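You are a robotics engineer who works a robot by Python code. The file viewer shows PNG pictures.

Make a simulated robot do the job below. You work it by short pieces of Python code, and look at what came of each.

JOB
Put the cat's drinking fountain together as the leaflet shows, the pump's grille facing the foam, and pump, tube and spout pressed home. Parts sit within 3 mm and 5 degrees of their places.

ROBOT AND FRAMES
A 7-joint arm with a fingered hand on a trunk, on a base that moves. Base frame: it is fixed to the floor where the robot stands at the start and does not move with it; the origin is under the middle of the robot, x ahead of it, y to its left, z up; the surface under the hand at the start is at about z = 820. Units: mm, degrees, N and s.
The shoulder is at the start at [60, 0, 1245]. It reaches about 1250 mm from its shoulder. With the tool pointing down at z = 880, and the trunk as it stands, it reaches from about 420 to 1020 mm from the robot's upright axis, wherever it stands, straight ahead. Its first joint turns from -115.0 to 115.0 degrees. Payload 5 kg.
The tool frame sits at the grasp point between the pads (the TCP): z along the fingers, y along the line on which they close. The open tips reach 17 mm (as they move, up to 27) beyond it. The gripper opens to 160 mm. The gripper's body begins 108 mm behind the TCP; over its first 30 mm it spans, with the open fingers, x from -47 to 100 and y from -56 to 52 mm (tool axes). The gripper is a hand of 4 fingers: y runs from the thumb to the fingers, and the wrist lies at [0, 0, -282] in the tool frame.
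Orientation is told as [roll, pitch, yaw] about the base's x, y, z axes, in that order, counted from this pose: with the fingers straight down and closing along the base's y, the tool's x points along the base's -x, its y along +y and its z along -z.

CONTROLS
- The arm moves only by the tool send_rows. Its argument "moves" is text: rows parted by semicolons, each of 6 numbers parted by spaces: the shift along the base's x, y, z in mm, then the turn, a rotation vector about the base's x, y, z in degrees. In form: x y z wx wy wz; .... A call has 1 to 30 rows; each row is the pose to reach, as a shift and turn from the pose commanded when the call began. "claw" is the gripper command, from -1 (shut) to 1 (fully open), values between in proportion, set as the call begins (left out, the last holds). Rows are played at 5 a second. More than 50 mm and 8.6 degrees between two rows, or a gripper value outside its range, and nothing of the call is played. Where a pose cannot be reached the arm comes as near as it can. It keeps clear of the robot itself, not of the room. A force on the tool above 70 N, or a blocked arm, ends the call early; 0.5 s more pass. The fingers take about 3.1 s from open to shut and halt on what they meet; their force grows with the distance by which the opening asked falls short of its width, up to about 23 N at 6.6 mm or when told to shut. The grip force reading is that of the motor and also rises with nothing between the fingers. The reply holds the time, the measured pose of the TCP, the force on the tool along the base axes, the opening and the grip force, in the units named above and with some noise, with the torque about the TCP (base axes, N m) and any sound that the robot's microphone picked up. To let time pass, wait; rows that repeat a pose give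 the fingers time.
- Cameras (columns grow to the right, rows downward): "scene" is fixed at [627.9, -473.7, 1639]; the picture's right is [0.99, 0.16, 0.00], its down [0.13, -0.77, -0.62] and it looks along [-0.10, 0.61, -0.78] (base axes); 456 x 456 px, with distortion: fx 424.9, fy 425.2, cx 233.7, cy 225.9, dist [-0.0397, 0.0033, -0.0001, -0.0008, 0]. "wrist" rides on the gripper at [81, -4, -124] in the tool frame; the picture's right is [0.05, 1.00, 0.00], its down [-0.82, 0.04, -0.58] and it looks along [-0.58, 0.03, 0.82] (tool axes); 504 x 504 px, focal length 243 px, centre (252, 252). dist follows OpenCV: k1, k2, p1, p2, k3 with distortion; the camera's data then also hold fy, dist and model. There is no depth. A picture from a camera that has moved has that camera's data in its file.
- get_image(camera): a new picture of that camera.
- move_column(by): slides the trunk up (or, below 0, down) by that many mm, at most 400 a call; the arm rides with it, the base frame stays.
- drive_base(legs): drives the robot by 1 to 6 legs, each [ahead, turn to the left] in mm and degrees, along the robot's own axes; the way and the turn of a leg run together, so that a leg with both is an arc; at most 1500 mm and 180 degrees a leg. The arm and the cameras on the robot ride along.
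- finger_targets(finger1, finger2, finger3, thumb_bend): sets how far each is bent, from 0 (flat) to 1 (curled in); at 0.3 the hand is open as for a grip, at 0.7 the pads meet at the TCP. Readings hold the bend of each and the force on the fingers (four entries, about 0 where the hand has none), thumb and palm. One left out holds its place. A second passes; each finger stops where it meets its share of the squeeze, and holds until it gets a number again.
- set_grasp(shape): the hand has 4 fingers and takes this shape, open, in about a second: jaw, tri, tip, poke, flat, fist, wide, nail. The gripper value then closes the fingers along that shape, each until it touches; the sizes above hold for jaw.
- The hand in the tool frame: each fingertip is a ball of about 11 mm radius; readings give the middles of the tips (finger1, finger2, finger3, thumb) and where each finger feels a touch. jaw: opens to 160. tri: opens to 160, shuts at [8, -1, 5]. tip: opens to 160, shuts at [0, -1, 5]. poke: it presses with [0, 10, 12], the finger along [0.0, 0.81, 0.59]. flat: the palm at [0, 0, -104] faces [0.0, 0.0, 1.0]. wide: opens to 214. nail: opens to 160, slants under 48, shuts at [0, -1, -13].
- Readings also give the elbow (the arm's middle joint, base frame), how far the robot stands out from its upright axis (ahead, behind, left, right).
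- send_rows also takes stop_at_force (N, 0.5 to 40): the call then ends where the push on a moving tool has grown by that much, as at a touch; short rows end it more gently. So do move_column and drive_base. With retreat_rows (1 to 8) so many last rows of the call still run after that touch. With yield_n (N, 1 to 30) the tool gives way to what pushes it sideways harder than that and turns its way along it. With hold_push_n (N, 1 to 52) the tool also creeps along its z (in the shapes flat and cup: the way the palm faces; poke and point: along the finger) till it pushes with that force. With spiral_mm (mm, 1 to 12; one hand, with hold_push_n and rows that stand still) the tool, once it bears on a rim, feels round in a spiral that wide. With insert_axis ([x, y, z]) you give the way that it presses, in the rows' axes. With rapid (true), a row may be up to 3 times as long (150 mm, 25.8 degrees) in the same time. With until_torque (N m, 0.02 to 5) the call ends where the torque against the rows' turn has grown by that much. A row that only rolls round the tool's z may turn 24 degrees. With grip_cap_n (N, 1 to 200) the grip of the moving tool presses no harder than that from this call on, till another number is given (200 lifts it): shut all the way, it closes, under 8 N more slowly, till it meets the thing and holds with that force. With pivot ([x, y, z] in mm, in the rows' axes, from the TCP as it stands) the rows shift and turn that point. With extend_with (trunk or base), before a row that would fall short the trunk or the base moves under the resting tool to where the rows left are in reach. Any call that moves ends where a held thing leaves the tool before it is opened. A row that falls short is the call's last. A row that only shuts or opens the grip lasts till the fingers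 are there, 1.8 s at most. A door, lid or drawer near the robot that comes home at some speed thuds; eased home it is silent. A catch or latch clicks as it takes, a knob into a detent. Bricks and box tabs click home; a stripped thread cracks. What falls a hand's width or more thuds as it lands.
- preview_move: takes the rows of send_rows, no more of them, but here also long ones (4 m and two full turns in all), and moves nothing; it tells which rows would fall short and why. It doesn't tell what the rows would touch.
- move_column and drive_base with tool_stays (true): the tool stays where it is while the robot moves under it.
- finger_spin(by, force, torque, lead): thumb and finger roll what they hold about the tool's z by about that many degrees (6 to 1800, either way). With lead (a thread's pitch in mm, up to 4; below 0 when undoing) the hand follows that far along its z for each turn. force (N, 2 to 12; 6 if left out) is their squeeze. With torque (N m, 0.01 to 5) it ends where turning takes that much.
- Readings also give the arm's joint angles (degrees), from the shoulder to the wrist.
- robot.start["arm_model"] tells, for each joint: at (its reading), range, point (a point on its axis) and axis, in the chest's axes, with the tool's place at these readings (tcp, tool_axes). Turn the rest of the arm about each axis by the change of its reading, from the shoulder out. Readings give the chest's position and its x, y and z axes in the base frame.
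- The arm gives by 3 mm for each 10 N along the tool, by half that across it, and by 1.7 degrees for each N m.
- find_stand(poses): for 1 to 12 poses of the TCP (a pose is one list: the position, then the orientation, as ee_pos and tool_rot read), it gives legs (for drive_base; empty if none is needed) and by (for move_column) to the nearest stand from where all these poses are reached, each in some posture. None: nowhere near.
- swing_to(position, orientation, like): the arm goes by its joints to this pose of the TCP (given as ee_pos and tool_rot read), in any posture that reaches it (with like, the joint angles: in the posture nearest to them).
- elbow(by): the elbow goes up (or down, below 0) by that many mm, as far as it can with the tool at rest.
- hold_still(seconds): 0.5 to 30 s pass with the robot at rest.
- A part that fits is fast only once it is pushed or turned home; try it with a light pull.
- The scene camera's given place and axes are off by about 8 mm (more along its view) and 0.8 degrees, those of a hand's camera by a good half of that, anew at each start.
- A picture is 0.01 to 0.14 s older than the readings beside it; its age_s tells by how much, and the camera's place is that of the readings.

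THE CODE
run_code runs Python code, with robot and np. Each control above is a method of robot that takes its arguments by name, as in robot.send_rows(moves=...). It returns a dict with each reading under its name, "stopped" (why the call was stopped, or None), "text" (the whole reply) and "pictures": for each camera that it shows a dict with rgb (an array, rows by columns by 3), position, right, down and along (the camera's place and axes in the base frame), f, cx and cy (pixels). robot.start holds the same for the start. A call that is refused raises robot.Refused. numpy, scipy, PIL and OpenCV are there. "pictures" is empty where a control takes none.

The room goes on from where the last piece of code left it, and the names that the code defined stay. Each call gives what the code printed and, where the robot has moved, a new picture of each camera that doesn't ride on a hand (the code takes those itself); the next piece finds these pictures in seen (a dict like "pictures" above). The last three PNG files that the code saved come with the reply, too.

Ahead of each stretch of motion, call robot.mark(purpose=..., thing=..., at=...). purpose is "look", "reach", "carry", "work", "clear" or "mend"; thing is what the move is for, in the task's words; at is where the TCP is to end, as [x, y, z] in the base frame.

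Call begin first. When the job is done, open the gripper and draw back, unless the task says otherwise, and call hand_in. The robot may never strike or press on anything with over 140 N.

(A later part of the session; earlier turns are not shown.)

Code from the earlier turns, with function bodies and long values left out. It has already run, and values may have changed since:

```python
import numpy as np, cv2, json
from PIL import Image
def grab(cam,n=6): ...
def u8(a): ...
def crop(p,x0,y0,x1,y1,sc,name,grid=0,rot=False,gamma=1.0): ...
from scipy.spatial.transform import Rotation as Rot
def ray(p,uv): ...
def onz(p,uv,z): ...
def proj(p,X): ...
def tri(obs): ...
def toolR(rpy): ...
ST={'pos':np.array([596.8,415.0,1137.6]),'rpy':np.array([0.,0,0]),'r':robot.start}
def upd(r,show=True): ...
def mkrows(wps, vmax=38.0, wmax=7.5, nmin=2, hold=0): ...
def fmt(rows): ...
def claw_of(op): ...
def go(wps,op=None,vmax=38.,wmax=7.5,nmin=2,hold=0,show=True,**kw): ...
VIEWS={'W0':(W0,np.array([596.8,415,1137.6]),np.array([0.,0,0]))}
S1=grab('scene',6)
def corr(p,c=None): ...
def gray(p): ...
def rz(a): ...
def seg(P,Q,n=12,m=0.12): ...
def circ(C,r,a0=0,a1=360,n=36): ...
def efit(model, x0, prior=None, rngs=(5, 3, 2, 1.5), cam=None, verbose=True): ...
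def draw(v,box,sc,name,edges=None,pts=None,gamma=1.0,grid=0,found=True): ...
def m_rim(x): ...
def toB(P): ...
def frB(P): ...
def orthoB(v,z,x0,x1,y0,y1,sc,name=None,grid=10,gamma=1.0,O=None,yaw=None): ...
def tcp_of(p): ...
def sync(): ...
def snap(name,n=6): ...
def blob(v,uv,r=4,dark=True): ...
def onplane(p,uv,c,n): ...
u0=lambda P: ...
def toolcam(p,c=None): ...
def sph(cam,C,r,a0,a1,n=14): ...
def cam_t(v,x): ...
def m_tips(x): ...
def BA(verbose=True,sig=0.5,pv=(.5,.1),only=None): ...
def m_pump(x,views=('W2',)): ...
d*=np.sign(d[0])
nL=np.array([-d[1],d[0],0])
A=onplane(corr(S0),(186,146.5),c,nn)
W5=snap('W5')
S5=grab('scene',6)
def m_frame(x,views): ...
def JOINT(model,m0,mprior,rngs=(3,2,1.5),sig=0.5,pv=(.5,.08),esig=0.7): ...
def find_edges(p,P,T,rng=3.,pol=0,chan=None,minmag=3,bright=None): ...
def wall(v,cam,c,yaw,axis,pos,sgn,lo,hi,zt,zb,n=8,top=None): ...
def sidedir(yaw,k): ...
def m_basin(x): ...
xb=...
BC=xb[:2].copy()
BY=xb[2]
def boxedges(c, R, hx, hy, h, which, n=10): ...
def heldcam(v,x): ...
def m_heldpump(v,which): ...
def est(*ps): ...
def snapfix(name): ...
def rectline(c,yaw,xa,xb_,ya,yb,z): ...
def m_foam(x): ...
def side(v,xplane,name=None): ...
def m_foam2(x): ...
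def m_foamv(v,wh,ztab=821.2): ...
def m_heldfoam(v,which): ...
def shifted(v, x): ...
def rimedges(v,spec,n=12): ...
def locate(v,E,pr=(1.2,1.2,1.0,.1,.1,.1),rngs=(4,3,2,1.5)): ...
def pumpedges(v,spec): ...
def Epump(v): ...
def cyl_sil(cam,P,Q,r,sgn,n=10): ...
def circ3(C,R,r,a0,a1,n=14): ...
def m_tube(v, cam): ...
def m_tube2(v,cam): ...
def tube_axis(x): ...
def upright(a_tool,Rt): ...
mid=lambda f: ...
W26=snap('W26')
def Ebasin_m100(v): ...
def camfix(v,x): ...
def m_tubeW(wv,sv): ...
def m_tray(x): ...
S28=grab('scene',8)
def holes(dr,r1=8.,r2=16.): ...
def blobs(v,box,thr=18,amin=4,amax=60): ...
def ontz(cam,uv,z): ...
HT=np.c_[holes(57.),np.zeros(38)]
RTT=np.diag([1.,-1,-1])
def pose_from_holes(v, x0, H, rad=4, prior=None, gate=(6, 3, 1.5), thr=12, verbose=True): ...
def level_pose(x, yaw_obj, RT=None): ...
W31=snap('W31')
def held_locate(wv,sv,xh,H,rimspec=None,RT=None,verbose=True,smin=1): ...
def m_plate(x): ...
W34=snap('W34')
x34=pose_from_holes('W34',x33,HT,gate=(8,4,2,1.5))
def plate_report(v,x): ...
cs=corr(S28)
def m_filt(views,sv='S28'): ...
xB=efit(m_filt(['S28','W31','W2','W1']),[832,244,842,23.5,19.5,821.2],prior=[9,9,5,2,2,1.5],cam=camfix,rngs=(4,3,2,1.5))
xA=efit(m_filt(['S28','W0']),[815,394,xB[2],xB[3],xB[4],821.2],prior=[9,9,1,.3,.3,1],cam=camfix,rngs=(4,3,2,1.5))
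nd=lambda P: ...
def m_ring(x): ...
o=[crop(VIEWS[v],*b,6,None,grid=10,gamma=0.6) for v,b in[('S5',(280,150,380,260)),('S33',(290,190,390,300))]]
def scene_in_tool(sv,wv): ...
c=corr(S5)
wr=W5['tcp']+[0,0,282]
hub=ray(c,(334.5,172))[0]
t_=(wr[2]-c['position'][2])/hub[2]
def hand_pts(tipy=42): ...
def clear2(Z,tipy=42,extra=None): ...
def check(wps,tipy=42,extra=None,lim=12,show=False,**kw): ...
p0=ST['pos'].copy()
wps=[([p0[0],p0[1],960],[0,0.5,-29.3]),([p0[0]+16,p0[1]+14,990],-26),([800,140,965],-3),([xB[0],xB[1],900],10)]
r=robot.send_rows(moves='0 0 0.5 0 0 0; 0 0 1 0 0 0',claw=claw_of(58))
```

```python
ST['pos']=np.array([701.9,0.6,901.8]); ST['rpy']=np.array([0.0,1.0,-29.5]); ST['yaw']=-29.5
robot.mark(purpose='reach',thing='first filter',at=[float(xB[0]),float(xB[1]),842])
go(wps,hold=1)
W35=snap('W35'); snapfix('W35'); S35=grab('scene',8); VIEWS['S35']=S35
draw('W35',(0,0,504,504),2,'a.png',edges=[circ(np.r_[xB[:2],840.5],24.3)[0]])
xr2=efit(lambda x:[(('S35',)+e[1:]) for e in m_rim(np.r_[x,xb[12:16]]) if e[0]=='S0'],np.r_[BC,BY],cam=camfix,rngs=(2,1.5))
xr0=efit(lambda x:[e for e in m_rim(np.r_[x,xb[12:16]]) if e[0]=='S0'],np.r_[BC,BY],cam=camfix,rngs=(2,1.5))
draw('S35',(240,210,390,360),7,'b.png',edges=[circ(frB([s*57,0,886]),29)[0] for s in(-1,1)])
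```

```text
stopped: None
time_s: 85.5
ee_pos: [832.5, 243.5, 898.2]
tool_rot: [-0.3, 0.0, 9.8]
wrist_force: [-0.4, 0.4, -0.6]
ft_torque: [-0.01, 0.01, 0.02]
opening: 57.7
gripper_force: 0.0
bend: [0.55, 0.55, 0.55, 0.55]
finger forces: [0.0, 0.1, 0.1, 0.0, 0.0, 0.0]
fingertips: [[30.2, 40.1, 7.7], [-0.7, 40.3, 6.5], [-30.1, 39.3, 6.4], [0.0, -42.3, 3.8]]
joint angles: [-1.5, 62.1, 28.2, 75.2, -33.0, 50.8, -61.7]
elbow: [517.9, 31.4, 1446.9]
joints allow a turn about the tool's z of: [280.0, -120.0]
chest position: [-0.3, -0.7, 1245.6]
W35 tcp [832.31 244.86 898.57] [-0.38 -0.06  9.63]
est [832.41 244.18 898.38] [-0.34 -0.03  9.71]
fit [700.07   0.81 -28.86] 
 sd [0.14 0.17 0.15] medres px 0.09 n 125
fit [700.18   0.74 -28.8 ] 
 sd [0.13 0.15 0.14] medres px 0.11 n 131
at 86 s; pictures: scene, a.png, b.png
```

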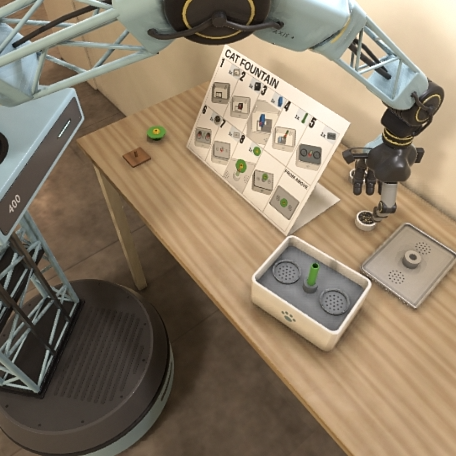

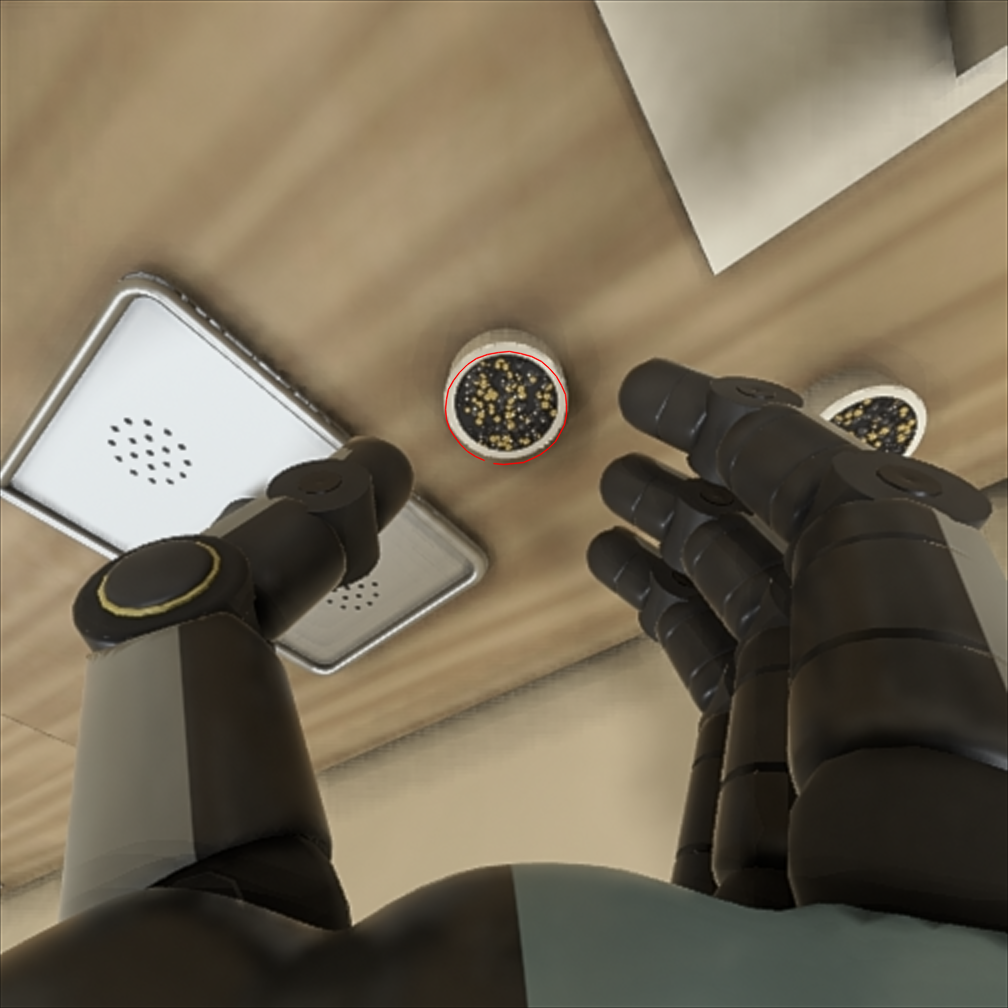

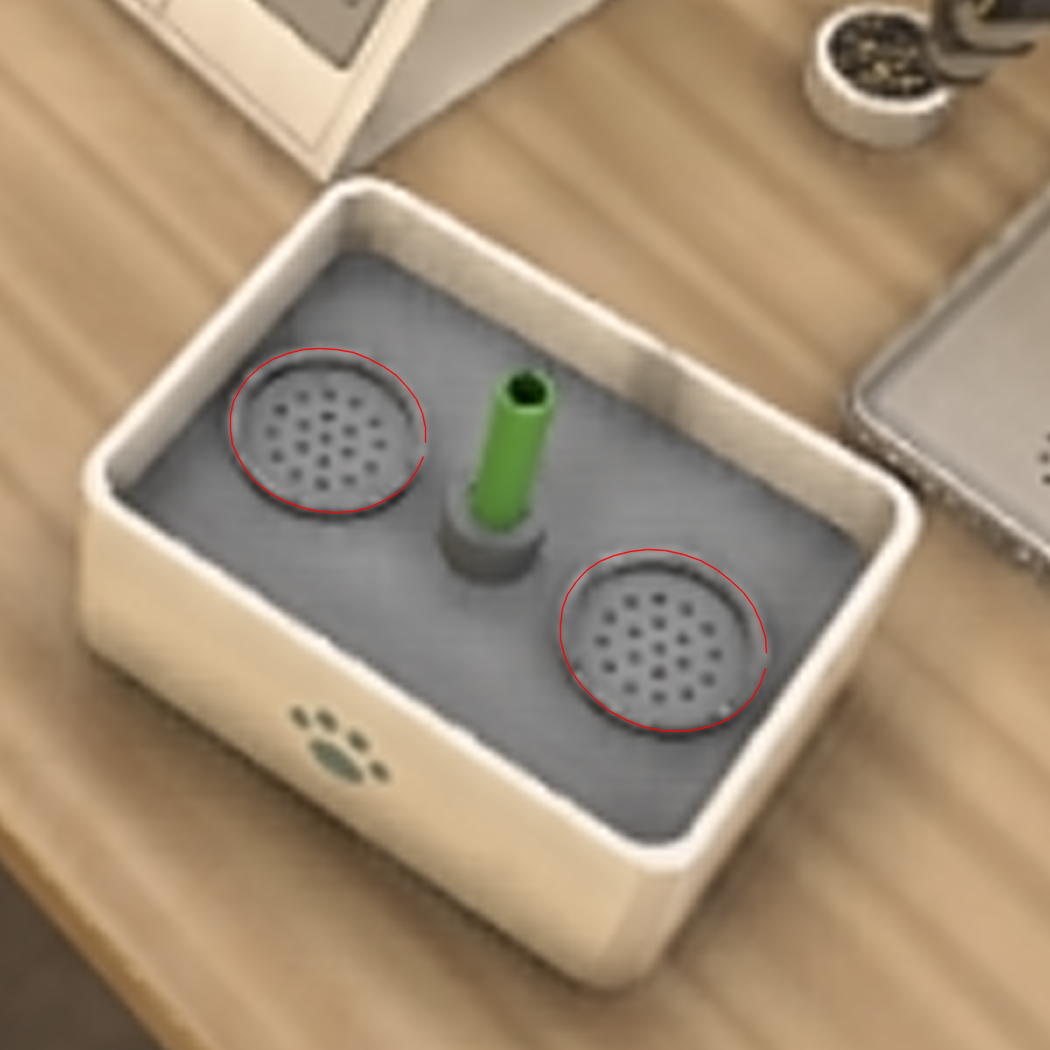

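```python
x1=efit(m_filt(['S28','W35']),[830,244,840.5,24.4,20.4,821],prior=[9,9,5,2,2,1.5],cam=camfix,rngs=(4,3,2,1.5))
x2=efit(m_filt(['W35']),[830,244,840.5,24.4,20.4,821],prior=[9,9,.3,2,2,1.5],cam=camfix,rngs=(4,3,2,1.5))
draw('W35',(210,150,300,245),10,'a.png')
# lid holes for a depth check
bl=blobs('W35',(45,200,105,250),amin=2); print(len(bl))
for z in(824,828,832):
    P=onz(corr(W35),bl,z); c=P.mean(0); print(z,c,np.sort(np.linalg.norm(P-c,axis=1)).round(1))
print(tri([(corr(W35),blob('W35',bl[np.argmin(np.linalg.norm(bl-bl.mean(0),axis=1))],2.5)),(corr(S28),(396,276.3))]))
bl2=blobs('W26',(410,3,460,65),amin=2); print(len(bl2))
c26=shifted('W26',W26['fix'])
print(tri([(corr(W35),bl[np.argmin(np.linalg.norm(bl-bl.mean(0),axis=1))]),(c26,bl2[np.argmin(np.linalg.norm(bl2-bl2.mean(0),axis=1))])]))
print(tri([(corr(S28),(396,276.3)),(c26,bl2[np.argmin(np.linalg.norm(bl2-bl2.mean(0),axis=1))])]))
print('leaflet base corner',tri([(corr(W35),(357.5,137)),(corr(S28),(339.7,199.5))]))
```

```text
fit [829.71 243.87 840.24  24.24  20.58 819.27] 
 sd [0.25 0.13 0.59 0.19 0.11 0.8 ] medres px 0.24 n 81
fit [829.51 243.8  840.46  24.19  20.58 821.92] 
 sd [0.18 0.12 0.3  0.16 0.1  1.26] medres px 0.13 n 42
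19
824 [895.14  90.16 824.  ] [ 0.   8.   8.   8.1  8.1  8.1  8.1 16.  16.  16.  16.1 16.1 16.1 16.1 16.1 16.1 16.2 16.2 16.2]
828 [892.24  92.9  828.  ] [ 0.   7.9  7.9  7.9  7.9  7.9  7.9 15.7 15.7 15.7 15.8 15.8 15.8 15.8 15.8 15.8 15.8 15.8 15.8]
832 [889.35  95.65 832.  ] [ 0.   7.7  7.7  7.7  7.7  7.7  7.8 15.4 15.4 15.4 15.4 15.5 15.5 15.5 15.5 15.5 15.5 15.5 15.5]
(array([894.3 ,  91.96, 826.69]), [array([0.1, 1. ]), array([-0.4,  0.1])])
19
(array([894.07,  91.58, 826.76]), [array([-0.3,  0.7]), array([-0.9, -0.1])])
(array([894.68,  91.61, 827.54]), [array([-0.1,  0.1]), array([ 0.4, -0.3])])
leaflet base corner (array([768.73, 311.32, 821.82]), [array([-0.1,  0.1]), array([-0., -0.])])
at 86 s; pictures: a.png
```

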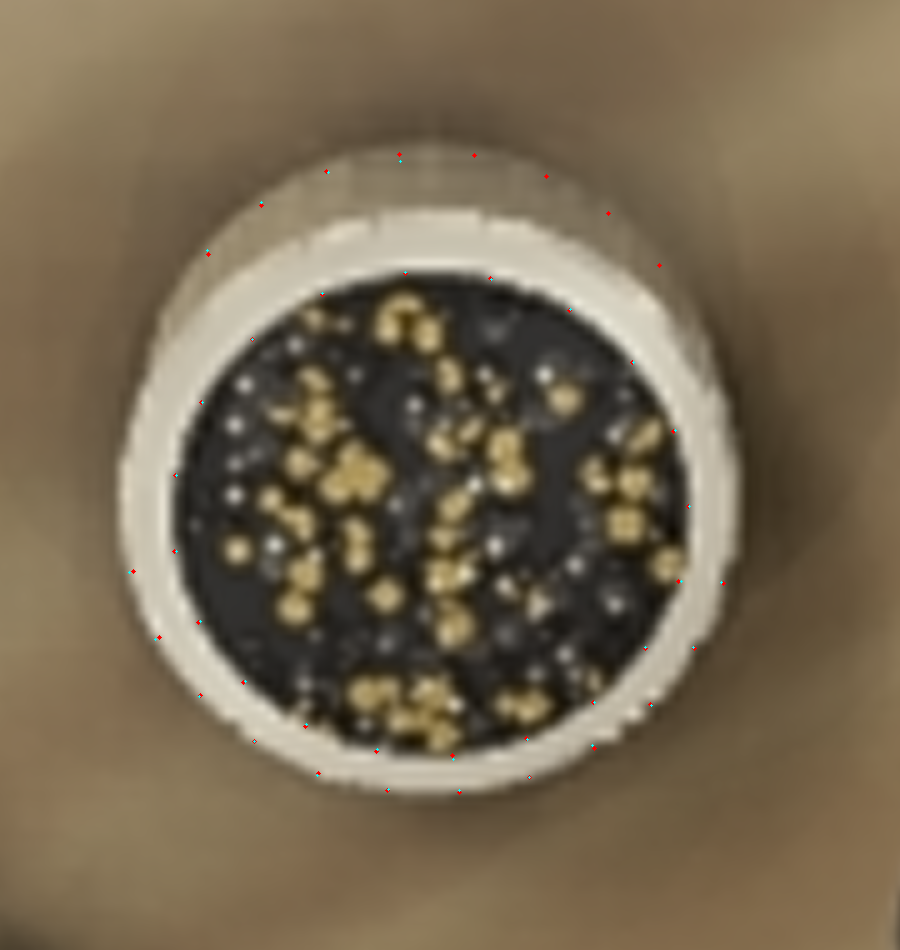

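```python
ST['pos']=W35['tcp'].copy(); ST['rpy']=est(W35['rpy'],ST['r']['tool_rot'])
go([([829.7,243.9,841.3],10)],vmax=16,hold=1)
W36=snap('W36'); snapfix('W36')
def m_heldfilt(v,arcs=((-60,60),(130,230)),R_OUT=24.2,R_IN=20.58):
    def m(x):
        R=RTT@Rot.from_rotvec([x[3],x[4],0],degrees=True).as_matrix(); c=x[:3]; E=[]
        P,T=circ3(c,R,R_IN,-180,170,36); E.append((v,(P,T),{'bright':(P-c)/R_IN}))
        for a0,a1 in arcs:
            P,T=circ3(c,R,R_OUT,a0,a1,12); E.append((v,(P,T),{'bright':-(P-c)/R_OUT}))
        return E
    return m
xf36=efit(m_heldfilt('W36'),[0,0,1,0,0],prior=[5,5,5,.5,.5],cam=heldcam,rngs=(6,4,2,1.5))
draw('W36',(170,160,350,320),6,'a.png',gamma=0.7)
```

```text
stopped: None
time_s: 87.0
ee_pos: [831.3, 243.4, 843.0]
tool_rot: [0.1, -0.1, 10.0]
wrist_force: [0.8, -0.7, -0.6]
ft_torque: [-0.03, 0.02, -0.01]
opening: 57.7
gripper_force: 0.0
bend: [0.55, 0.55, 0.55, 0.55]
finger forces: [0.1, 0.0, 0.1, 0.0, 0.0, 0.0]
fingertips: [[30.2, 40.1, 7.7], [-0.7, 40.3, 6.5], [-30.1, 39.3, 6.4], [0.0, -42.3, 3.8]]
joint angles: [-1.7, 66.2, 27.4, 74.6, -34.7, 47.3, -61.4]
elbow: [531.9, 32.2, 1411.4]
joints allow a turn about the tool's z of: [290.0, -120.0]
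chest position: [-0.2, -0.8, 1245.2]
W36 tcp [831.79 245.07 843.15] [ 0.25 -0.09 10.1 ]
est [831.55 244.24 843.07] [ 0.18 -0.1  10.05]
fit [0.36 0.06 1.96 0.06 0.08] 
 sd [0.31 0.09 0.45 0.4  0.41] medres px 0.24 n 64
at 87 s; pictures: scene, a.png
```

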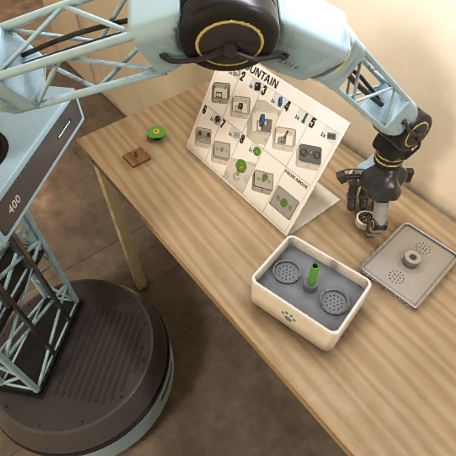

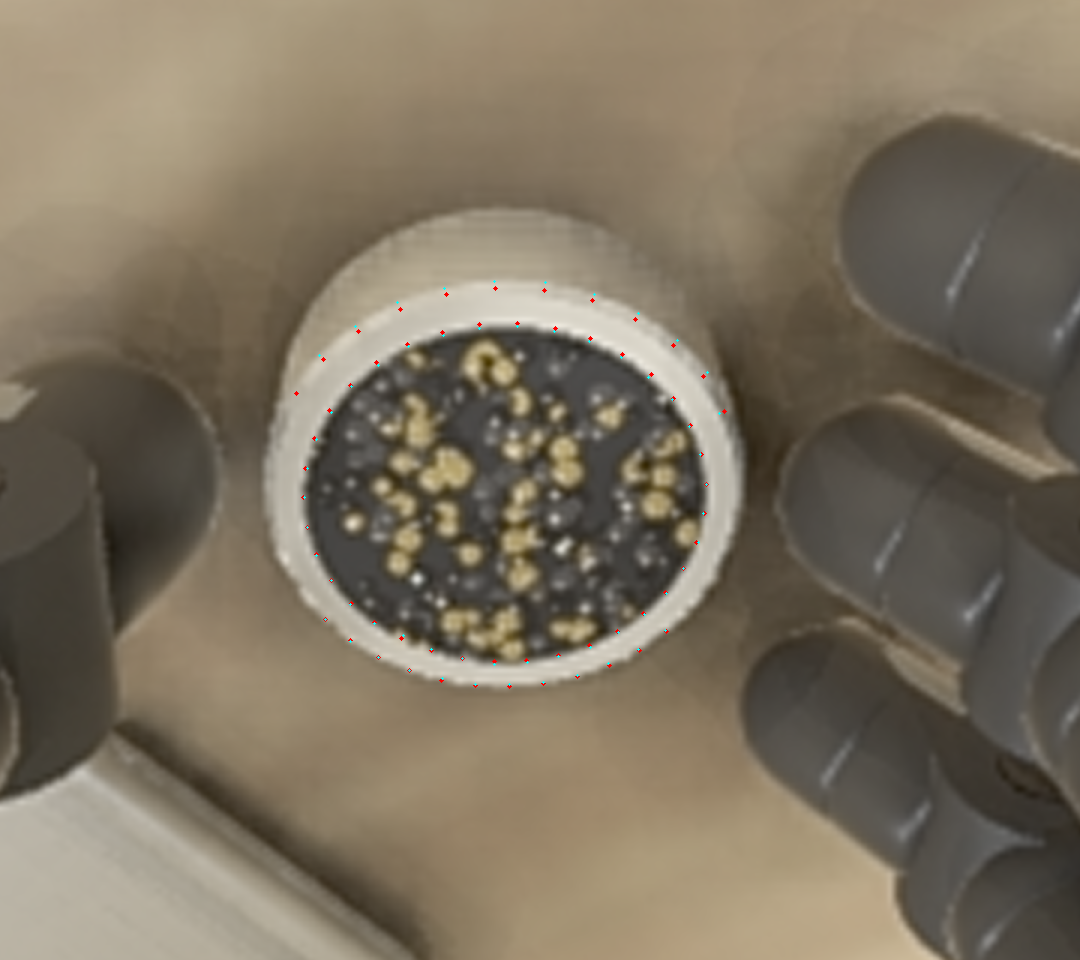

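```python
r=robot.send_rows(moves='0 0 -1.5 0 0 0; 0 0 -2.8 0 0 0',stop_at_force=2.5); upd(r)
r=robot.finger_targets(finger1=0.605,finger2=0.598,finger3=0.605,thumb_bend=0.596); upd(r)
W37=snap('W37'); snapfix('W37')
xf37=efit(m_heldfilt('W37'),[0.3,0,0,0,0],prior=[5,5,5,.5,.5],cam=heldcam,rngs=(6,4,2,1.5))
draw('W37',(170,160,350,320),6,'a.png',gamma=0.7)
```

```text
stopped: None
time_s: 87.7
ee_pos: [830.6, 244.4, 840.6]
tool_rot: [0.1, -0.2, 10.0]
wrist_force: [1.3, -0.1, -0.1]
ft_torque: [0.01, 0.0, 0.01]
opening: 57.7
gripper_force: 0.1
bend: [0.55, 0.55, 0.55, 0.55]
finger forces: [0.1, 0.0, 0.0, 0.1, 0.0, 0.0]
fingertips: [[30.2, 40.1, 7.7], [-0.7, 40.3, 6.5], [-30.1, 39.3, 6.4], [0.0, -42.3, 3.8]]
joint angles: [-1.8, 66.5, 27.3, 74.6, -34.7, 47.0, -61.5]
elbow: [531.1, 37.0, 1405.5]
joints allow a turn about the tool's z of: [290.0, -120.0]
chest position: [-0.1, -0.6, 1245.2]
stopped: None
time_s: 88.9
ee_pos: [830.6, 244.5, 840.6]
tool_rot: [0.1, -0.2, 10.0]
wrist_force: [-0.6, -0.3, -0.7]
mean force: [0.18, 0.16, 0.02]
ft_torque: [0.02, -0.02, 0.0]
opening: 55.9
gripper_force: 4.4
bend: [0.6, 0.58, 0.6, 0.59]
finger forces: [0.0, 4.8, 0.0, 0.0, 4.8, 0.0]
fingertips: [[30.6, 30.5, 6.8], [0.0, 34.0, 6.3], [-30.2, 31.5, 7.1], [-0.2, -34.0, 4.0]]
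touch: [-, [0.6, 25.8, 6.2], -, [1.2, -23.7, 3.9]]
joint angles: [-1.8, 66.5, 27.3, 74.6, -34.7, 47.0, -61.4]
elbow: [531.6, 35.2, 1410.2]
chest position: [-0.1, -0.6, 1245.2]
W37 tcp [830.77 242.94 840.11] [ 0.26 -0.14 10.12]
est [830.69 243.72 840.36] [ 0.18 -0.17 10.06]
fit [ 0.13  1.19 -1.69  0.07 -0.14] 
 sd [0.29 0.09 0.44 0.39 0.4 ] medres px 0.2 n 62
at 89 s; pictures: scene, a.png
```

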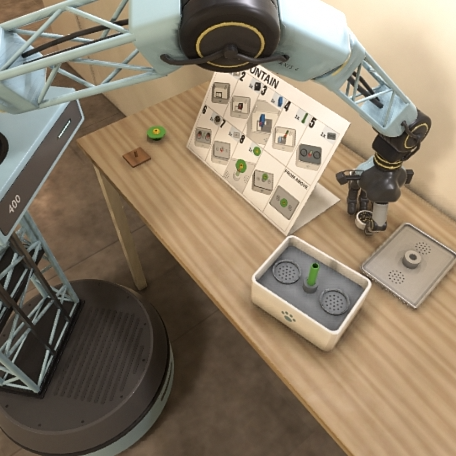

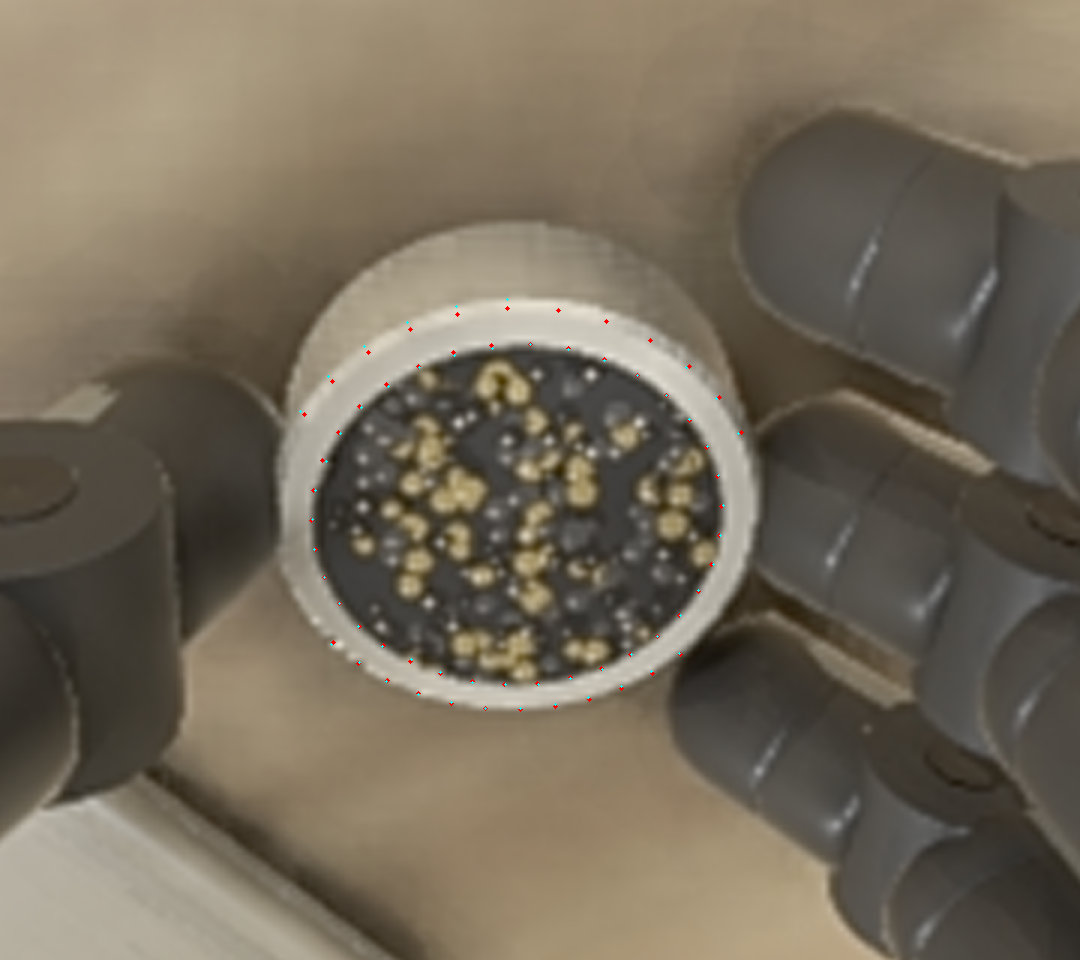

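```python
p0=ST['pos'].copy(); ST['yaw']=10; yw=BY+14
tgt=frB([57,0,927])-toolR([0,0,yw])@np.array([0.3,1.15,0])
wps=[([p0[0]-1,p0[1]-3,868],10),([815,180,930],6),([775,50,945],-8),(tgt,yw)]
check(wps,tipy=34,show=True)
robot.mark(purpose='carry',thing='first filter',at=[float(tgt[0]),float(tgt[1]),902])
go(wps,hold=1)
W38=snap('W38'); snapfix('W38'); S38=grab('scene',8); VIEWS['S38']=S38
xf38=efit(m_heldfilt('W38'),xf37,prior=[5,5,1,2,2],cam=heldcam,rngs=(6,4,2,1.5))
draw('W38',(0,0,504,504),2.2,'a.png',edges=[circ(frB([s*57,0,886]),29)[0] for s in(-1,1)],gamma=0.8)
crop(S38,280,230,390,350,8,'b.png',gamma=0.7)
```

```text
[[830. 243. 853.   0.  -0.  10.  20. 108.]
 [829. 237. 880.   0.   0.  10.  22. 113.]
 [823. 214. 909.   0.   0.   8.  36. 133.]
 [816. 184. 929.   0.   0.   6.  50. 159.]
 [806. 149. 936.   0.   0.   3.  58. 191.]
 [795. 114. 941.   0.   0.  -1.  71. 223.]
 [784.  79. 944.   0.   0.  -5.  94. 256.]
 [773.  44. 945.   0.   0.  -9. 121. 289.]
 [762.   9. 939.   0.   0. -12. 147. 322.]
 [754. -16. 931.   0.   0. -14. 166. 347.]
 [750. -28. 927.   0.   0. -15. 174. 358.]]
11 rows; clearance leaflet, wall [ 19.93 107.64] every row is in reach
stopped: None
time_s: 91.7
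ee_pos: [749.5, -29.0, 923.8]
tool_rot: [0.1, 0.5, -14.7]
wrist_force: [-0.5, -0.3, -0.8]
ft_torque: [-0.03, -0.02, -0.01]
opening: 56.1
gripper_force: 4.2
bend: [0.6, 0.58, 0.6, 0.59]
finger forces: [0.1, 4.8, 0.0, 0.0, 4.8, 0.1]
fingertips: [[30.6, 30.5, 6.8], [0.0, 34.0, 6.3], [-30.2, 31.5, 7.1], [-0.2, -34.0, 4.0]]
touch: [-, [0.4, 24.9, 5.6], -, [0.1, -23.7, 4.4]]
joint angles: [19.5, 49.1, 23.6, 98.4, -28.5, 39.0, -55.8]
elbow: [443.9, -117.2, 1542.3]
joints allow a turn about the tool's z of: [300.0, -140.0]
chest position: [-0.1, -0.6, 1246.1]
W38 tcp [750.17 -28.42 924.91] [  0.08   0.35 -14.72]
est [749.83 -28.71 924.35] [  0.09   0.43 -14.71]
fit [ 0.15  1.28 -1.98  1.22  1.07] 
 sd [0.31 0.1  0.48 0.65 0.69] medres px 0.29 n 62
at 92 s; pictures: scene, a.png, b.png
```

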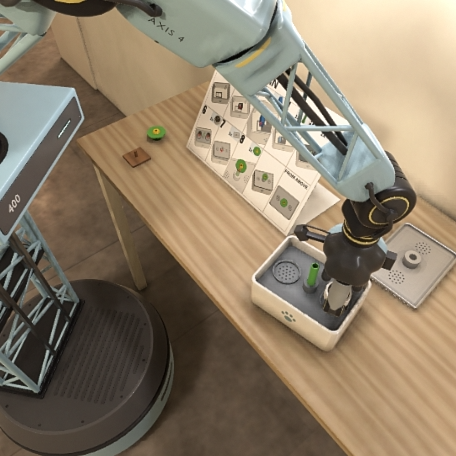

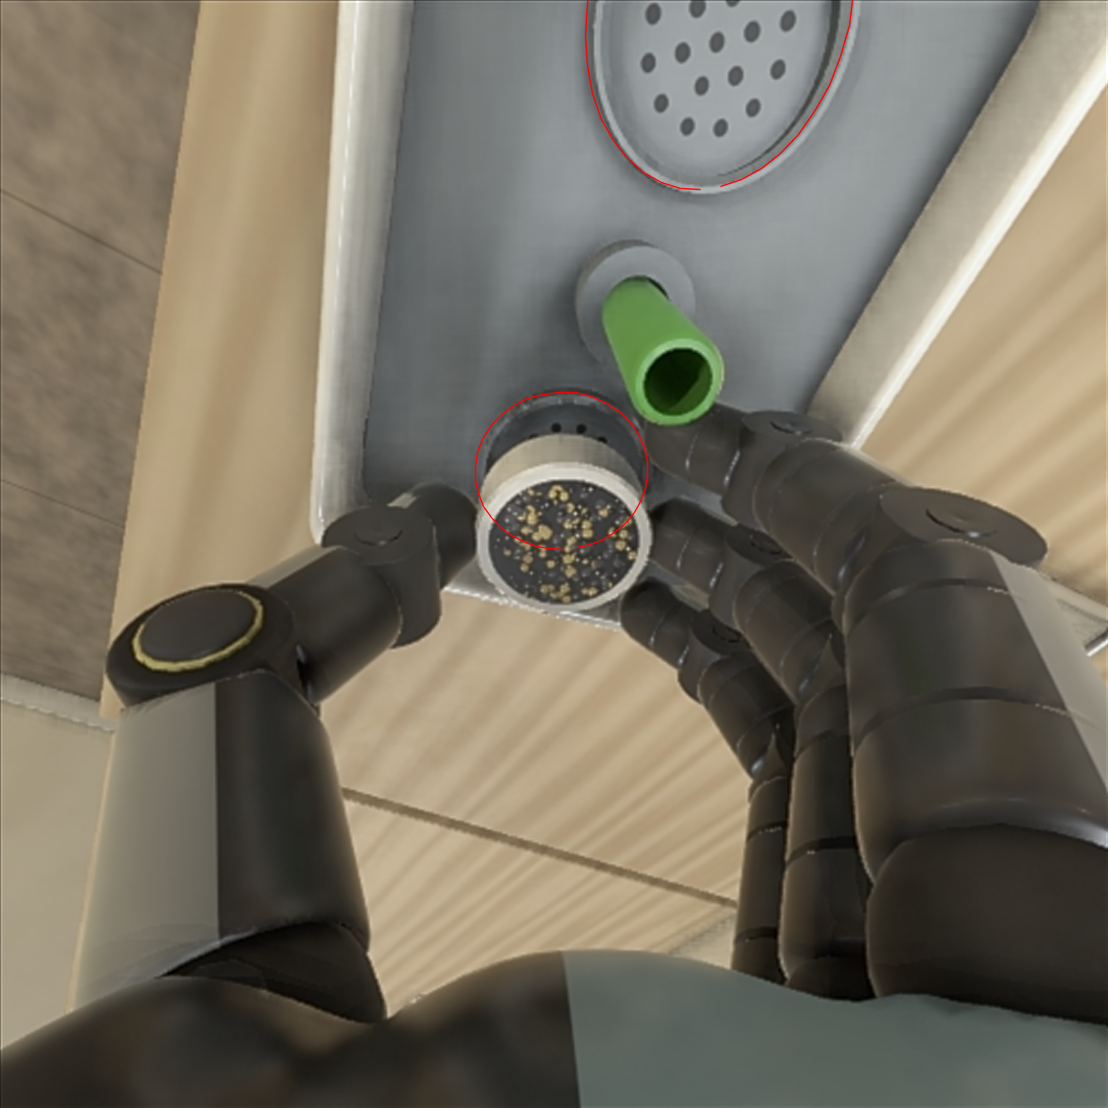

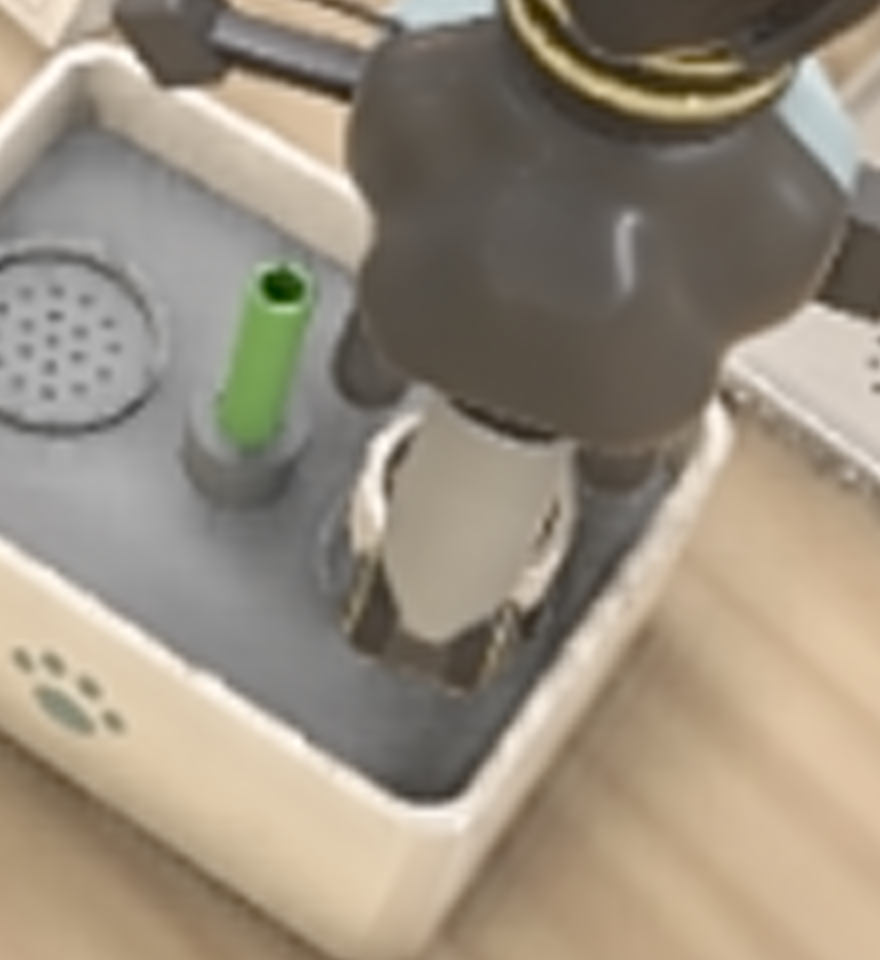

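```python
def tray_guess(v,z=878.6):
    W=VIEWS[v]; R=toolR(W['rpy']); c=R.T@(np.r_[BC,z]-W['tcp']); Ro=R.T@rz(BY+180)
    return np.r_[c,Rot.from_matrix(RTT.T@Ro).as_rotvec(degrees=True)]
def ring_offset(v,side,fc):
    g=tray_guess(v); x=pose_from_holes(v,g,HT,gate=(6,3,1.5),prior=[3,3,1.5,.2,.2,1],thr=10); print('guess',g)
    Ro=RTT@Rot.from_rotvec(x[3:],degrees=True).as_matrix(); R=toolR(VIEWS[v]['rpy'])
    ring=x[:3]+Ro@np.array([-side*57.,0,0]); dv=R@(ring-fc)
    print('ring in tool',ring,'filter bottom -> ring floor (base)',dv); return dv,x
fc=np.array([0.3,1.2,20.3])
dv,x38=ring_offset('W38',1,fc)
Ro=RTT@Rot.from_rotvec(x38[3:],degrees=True).as_matrix(); tc=toolcam(W38)
o=crop(W38,190,150,330,290,7,None,gamma=0.7)
for P in [circ3(x38[:3]+Ro@np.array([-57,0,7.4]),Ro,29,0,359,60)[0],circ3(fc,RTT,24.2,-90,90,30)[0]]:
    cv2.polylines(o,[np.round((proj(tc,P)-[190,150])*7+3).astype(np.int32)],False,(255,0,0),1)
for a in np.round((proj(tc,x38[:3]+HT@Ro.T)-[190,150])*7+3).astype(int): cv2.circle(o,(int(a[0]),int(a[1])),2,(0,255,255),-1)
Image.fromarray(o).save('a.png')
```

```text
holes 8 pose [ 54.71  17.26  46.37   0.02   0.54 -14.12] sd [0.07 0.08 0.27 0.2  0.28 0.09] res px 0.54
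guess [ 55.41  15.27  46.67   0.04   0.36 -14.06]
ring in tool [-0.57  3.35 45.84] filter bottom -> ring floor (base) [  1.24   1.93 -25.55]
at 92 s; pictures: a.png
```

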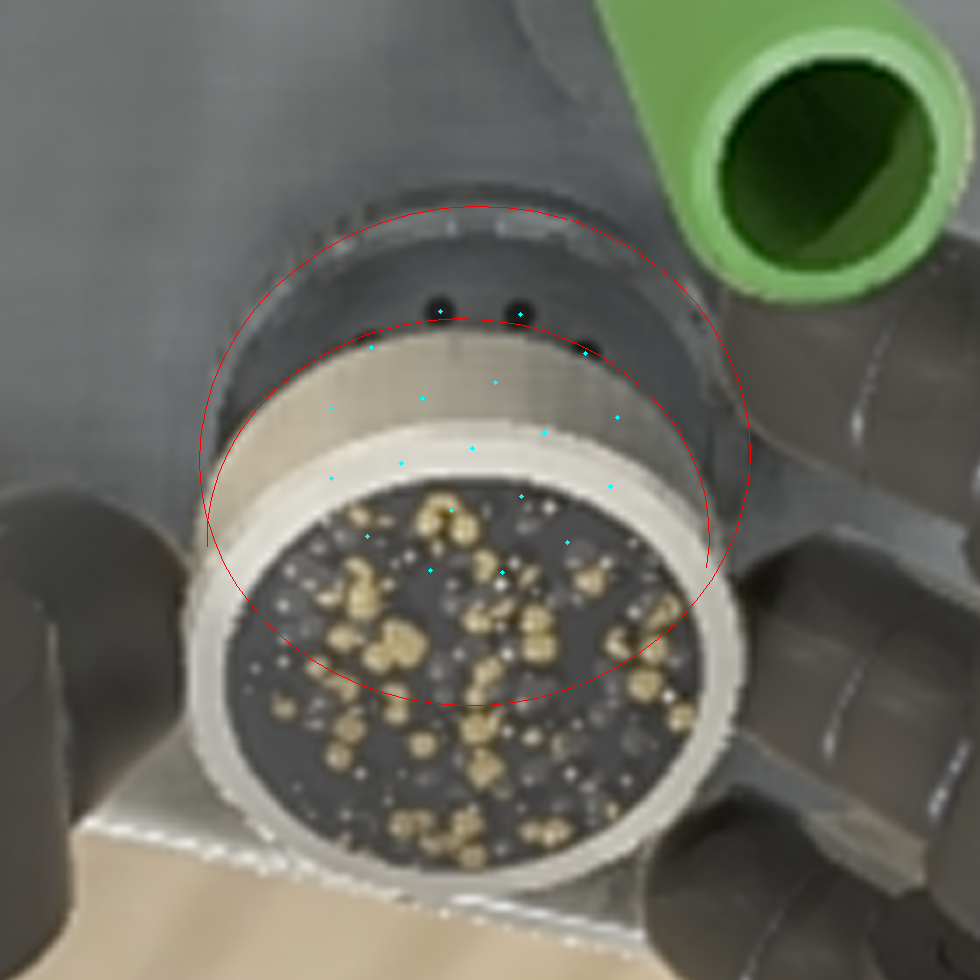

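```python
rows=[[1.0*a,1.95*a,-z,0,0,0] for a,z in[(0.5,3),(1,7.5),(1,12),(1,15.5),(1,18),(1,20),(1,22),(1,24),(1,26)]]
r=robot.send_rows(moves=fmt(rows),stop_at_force=2.5); upd(r)
W39=snap('W39'); snapfix('W39')
def blobs(v,box,thr=18,amin=4,amax=60):
    g=gray(VIEWS[v]); bg=cv2.medianBlur(u8(g),17).astype(np.float32); m=((bg-g)>thr).astype(np.uint8)
    n,lab,st,cen=cv2.connectedComponentsWithStats(m); out=[]
    for i in range(1,n):
        x,y=cen[i]
        if box[0]<x<box[2] and box[1]<y<box[3] and amin<=st[i,4]<=amax*1.5 and max(st[i,2],st[i,3])<15:
            w=np.clip(bg-g,0,None)*cv2.dilate((lab==i).astype(np.uint8),np.ones((3,3))); ys,xs=np.nonzero(w); out.append([(xs*w[ys,xs]).sum()/w.sum(),(ys*w[ys,xs]).sum()/w.sum()])
    return np.array(out)
dv,x39=ring_offset('W39',1,fc)
xf39=efit(m_heldfilt('W39'),xf38,prior=[5,5,1,2,2],cam=heldcam,rngs=(6,4,2,1.5))
crop(W39,170,150,350,310,6,'a.png',gamma=0.7)
```

```text
stopped: None
time_s: 94.0
ee_pos: [749.8, -25.5, 899.2]
tool_rot: [0.2, -0.1, -14.7]
wrist_force: [0.2, -0.8, 0.9]
ft_torque: [0.01, 0.02, 0.01]
opening: 56.2
gripper_force: 5.4
bend: [0.6, 0.58, 0.6, 0.59]
finger forces: [0.0, 5.2, 0.0, 0.0, 5.2, 0.1]
fingertips: [[30.6, 30.5, 6.8], [0.0, 34.0, 6.3], [-30.2, 31.5, 7.1], [-0.2, -34.0, 4.0]]
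touch: [-, [-0.4, 26.0, 7.3], -, [-0.2, -23.9, 5.1]]
joint angles: [18.4, 51.0, 22.4, 98.5, -29.5, 36.5, -54.8]
elbow: [458.2, -115.0, 1529.3]
joints allow a turn about the tool's z of: [300.0, -140.0]
chest position: [-0.1, -0.7, 1246.1]
W39 tcp [749.07 -24.69 899.05] [  0.22  -0.02 -14.63]
est [749.44 -25.09 899.12] [  0.21  -0.06 -14.66]
holes 12 pose [ 54.23  14.05  21.13   0.11   0.07 -14.16] sd [0.04 0.13 0.18 0.22 0.17 0.12] res px 0.32
guess [ 53.68  12.01  20.47   0.23   0.   -14.15]
ring in tool [-1.04  0.1  21.05] filter bottom -> ring floor (base) [ 1.02 -1.4  -0.76]
fit [ 0.27  1.21 -2.14  0.93  0.33] 
 sd [0.31 0.1  0.48 0.61 0.63] medres px 0.26 n 65
at 94 s; pictures: scene, a.png
```

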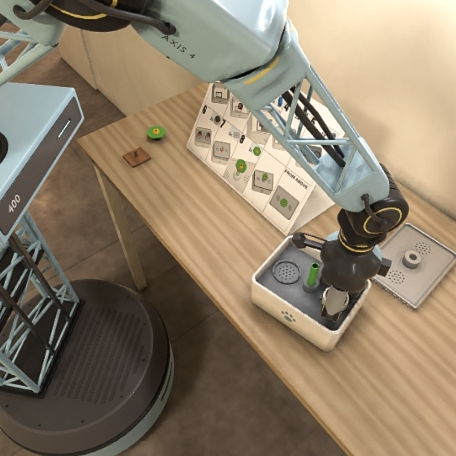

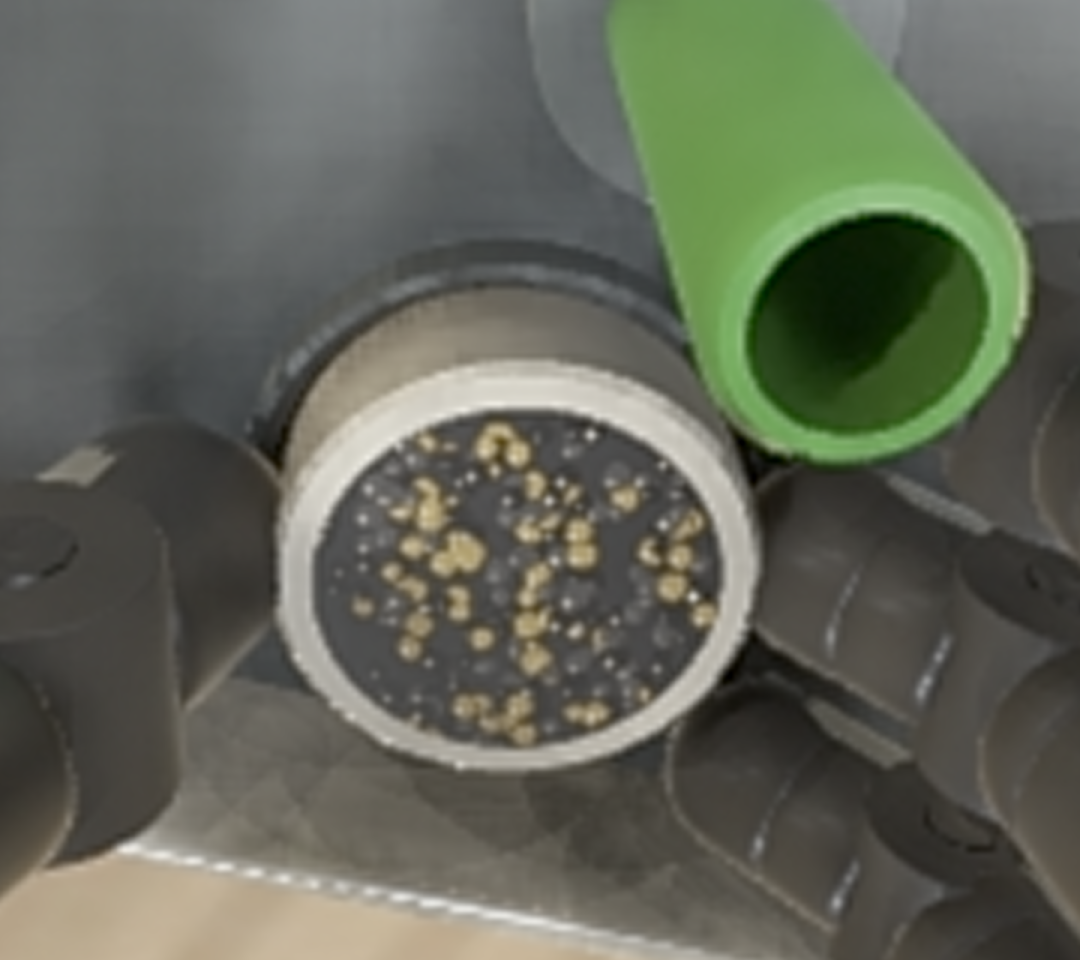

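```python
def m_fA(x):
    c=x[:2]; E=[]
    P,T=circ(np.r_[c,x[2]],20.5,n=20); E.append(('S28',(P,T),{'bright':(P-np.r_[c,x[2]])/20.5}))
    P,T=circ(np.r_[c,x[2]],20.5,100,230,n=14); E.append(('W35',(P,T),{'bright':(P-np.r_[c,x[2]])/20.5}))
    P,T=circ(np.r_[c,x[2]],20.5,n=20); E.append(('W0',(P,T),{'bright':(P-np.r_[c,x[2]])/20.5}))
    return E
xA2=efit(m_fA,[813,394,840.5],prior=[9,9,1.0],cam=camfix,rngs=(4,3,2))
p0=ST['pos'].copy(); ST['yaw']=-14.7
wps=[([p0[0],p0[1],925],-14.7),([p0[0]+10,p0[1]+28,950],-10),([850,200,945],28),([868,325,920],47),([xA2[0],xA2[1],888],49)]
check(wps,show=True)
robot.mark(purpose='clear',thing='first filter',at=[float(p0[0]),float(p0[1]),945])
r=robot.finger_targets(finger2=0.56,thumb_bend=0.563); upd(r)
W40=snap('W40')
crop(W40,170,150,350,310,6,'a.png',gamma=0.7)
```

```text
fit [813.37 394.18 839.71] 
 sd [0.17 0.34 0.37] medres px 0.24 n 56
[[749. -25. 912.   0.  -0. -15. 160. 349.]
 [751. -19. 937.   0.   0. -14. 163. 343.]
 [763.  11. 950.   0.   0.  -9. 142. 314.]
 [778.  43. 950.   0.   0.  -2. 118. 281.]
 [795.  75. 949.   0.   0.   4.  97. 248.]
 [812. 106. 948.   0.   0.  10.  80. 217.]
 [828. 138. 947.   0.   0.  17.  69. 187.]
 [842. 172. 946.   0.   0.  23.  63. 158.]
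 [851. 206. 945.   0.   0.  29.  64. 132.]
 [858. 241. 940.   0.   0.  35.  59. 102.]
 [864. 276. 933.   0.   0.  41.  58.  72.]
 [868. 311. 924.   0.   0.  46.  58.  44.]
 [863. 344. 913.   0.   0.  48.  51.  22.]
 [842. 371. 901.   0.   0.  49.  50.  16.]
 [823. 387. 892.   0.   0.  49.  54.  17.]
 [813. 394. 888.   0.   0.  49.  55.  18.]]
16 rows; clearance leaflet, wall [49.72 16.16] every row is in reach
stopped: None
time_s: 95.1
ee_pos: [749.8, -25.5, 899.0]
tool_rot: [0.2, -0.1, -14.7]
wrist_force: [0.7, -0.2, 0.2]
mean force: [0.19, -0.02, 0.08]
ft_torque: [-0.02, -0.01, -0.01]
opening: 62.9
gripper_force: 0.1
bend: [0.6, 0.56, 0.6, 0.56]
finger forces: [0.0, 0.1, 0.0, 0.0, 0.0, 0.0]
fingertips: [[30.6, 30.5, 6.8], [-0.4, 39.2, 6.0], [-30.2, 31.5, 7.1], [-0.3, -41.5, 4.3]]
joint angles: [18.4, 51.0, 22.4, 98.4, -29.5, 36.5, -54.8]
elbow: [458.2, -115.0, 1529.3]
chest position: [-0.2, -0.8, 1246.1]
W40 tcp [749.04 -24.66 898.82] [  0.23  -0.   -14.61]
at 95 s; pictures: scene, a.png
```

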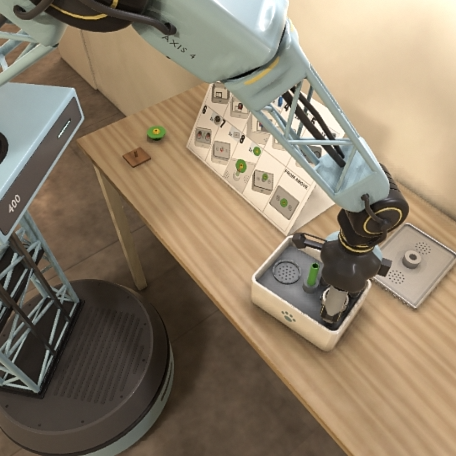

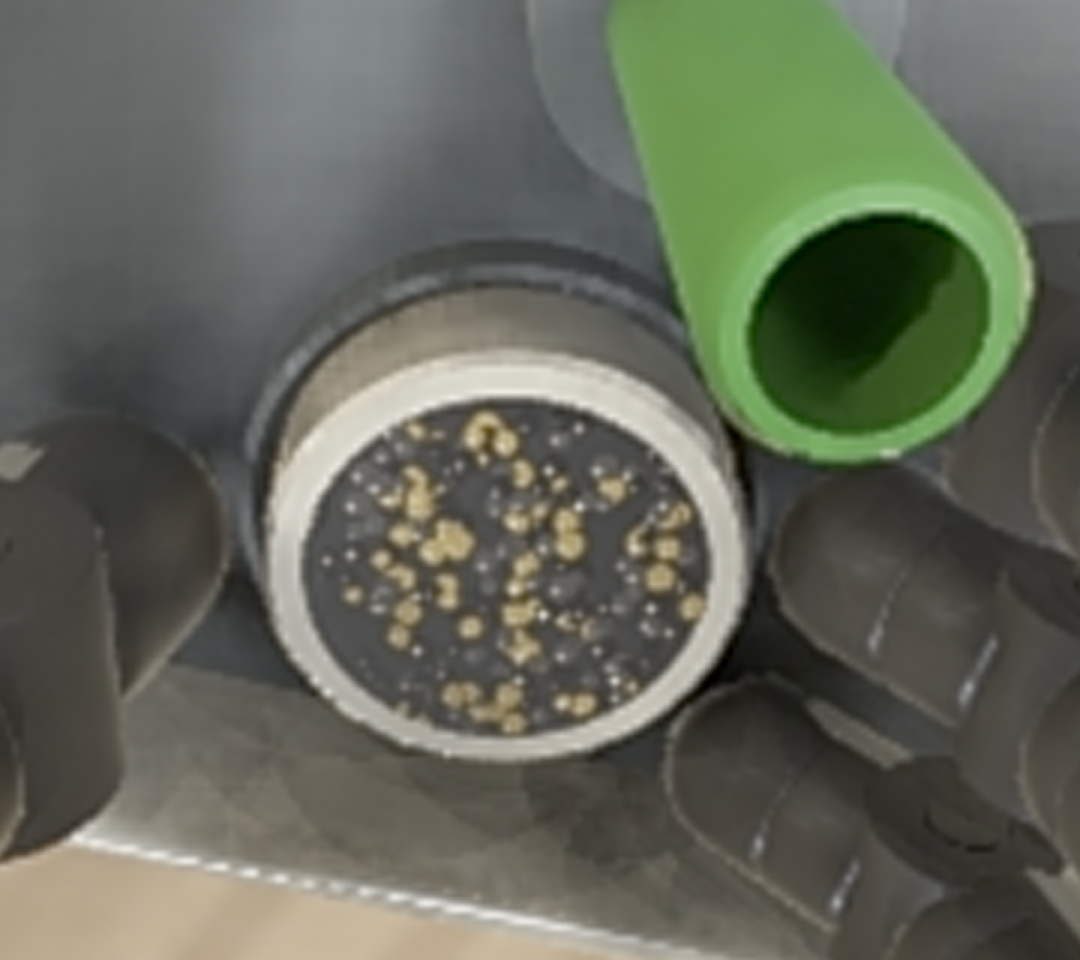

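```python
wps=[([p0[0],p0[1],925],-14.7),([p0[0]+10,p0[1]+28,950],-10),([842,195,945],28),([853,322,918],47),([xA2[0],xA2[1],886],49)]
check(wps)
robot.mark(purpose='reach',thing='second filter',at=[float(xA2[0]),float(xA2[1]),840])
go(wps,vmax=34,hold=1)
W41=snap('W41'); snapfix('W41'); S41=grab('scene',8); VIEWS['S41']=S41
x2=efit(m_filt(['W41']),[813,394,840.5,24.2,20.58,821],prior=[9,9,3,.1,.1,1.5],cam=camfix,rngs=(7,5,3,2,1.5))
draw('W41',(0,0,504,504),2,'a.png')
print('wall',[round(nd(onz(corr(W41),uv,820.5)),1) for uv in[(230,270),(250,271)]])
draw('S41',(240,210,390,360),7,'b.png',edges=[circ(frB([57,0,898.8]),24.2)[0]])
```

```text
16 rows; clearance leaflet, wall [39.4  17.87] every row is in reach
stopped: None
time_s: 99.0
ee_pos: [816.3, 391.9, 885.9]
tool_rot: [-0.2, 0.1, 48.8]
wrist_force: [0.1, -1.3, 0.1]
ft_torque: [0.01, 0.0, 0.0]
opening: 62.3
gripper_force: 0.1
bend: [0.6, 0.56, 0.6, 0.56]
finger forces: [0.0, 0.0, 0.0, 0.1, 0.0, 0.0]
fingertips: [[30.6, 30.5, 6.8], [-0.4, 39.2, 6.0], [-30.2, 31.5, 7.1], [-0.1, -40.7, 4.0]]
joint angles: [-9.7, 69.4, 36.0, 65.2, -41.0, 57.5, -89.7]
elbow: [530.2, 108.4, 1388.4]
joints allow a turn about the tool's z of: [310.0, -90.0]
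chest position: [0.0, -0.6, 1245.9]
W41 tcp [816.92 393.29 886.5 ] [-0.28  0.2  48.82]
est [816.61 392.59 886.2 ] [-0.24  0.15 48.81]
fit [813.85 394.08 843.13  24.22  20.48 809.55] 
 sd [0.31 0.44 0.99 0.1  0.12 2.11] medres px 0.17 n 44
wall [np.float64(359.5), np.float64(359.6)]
at 99 s; pictures: scene, a.png, b.png
```

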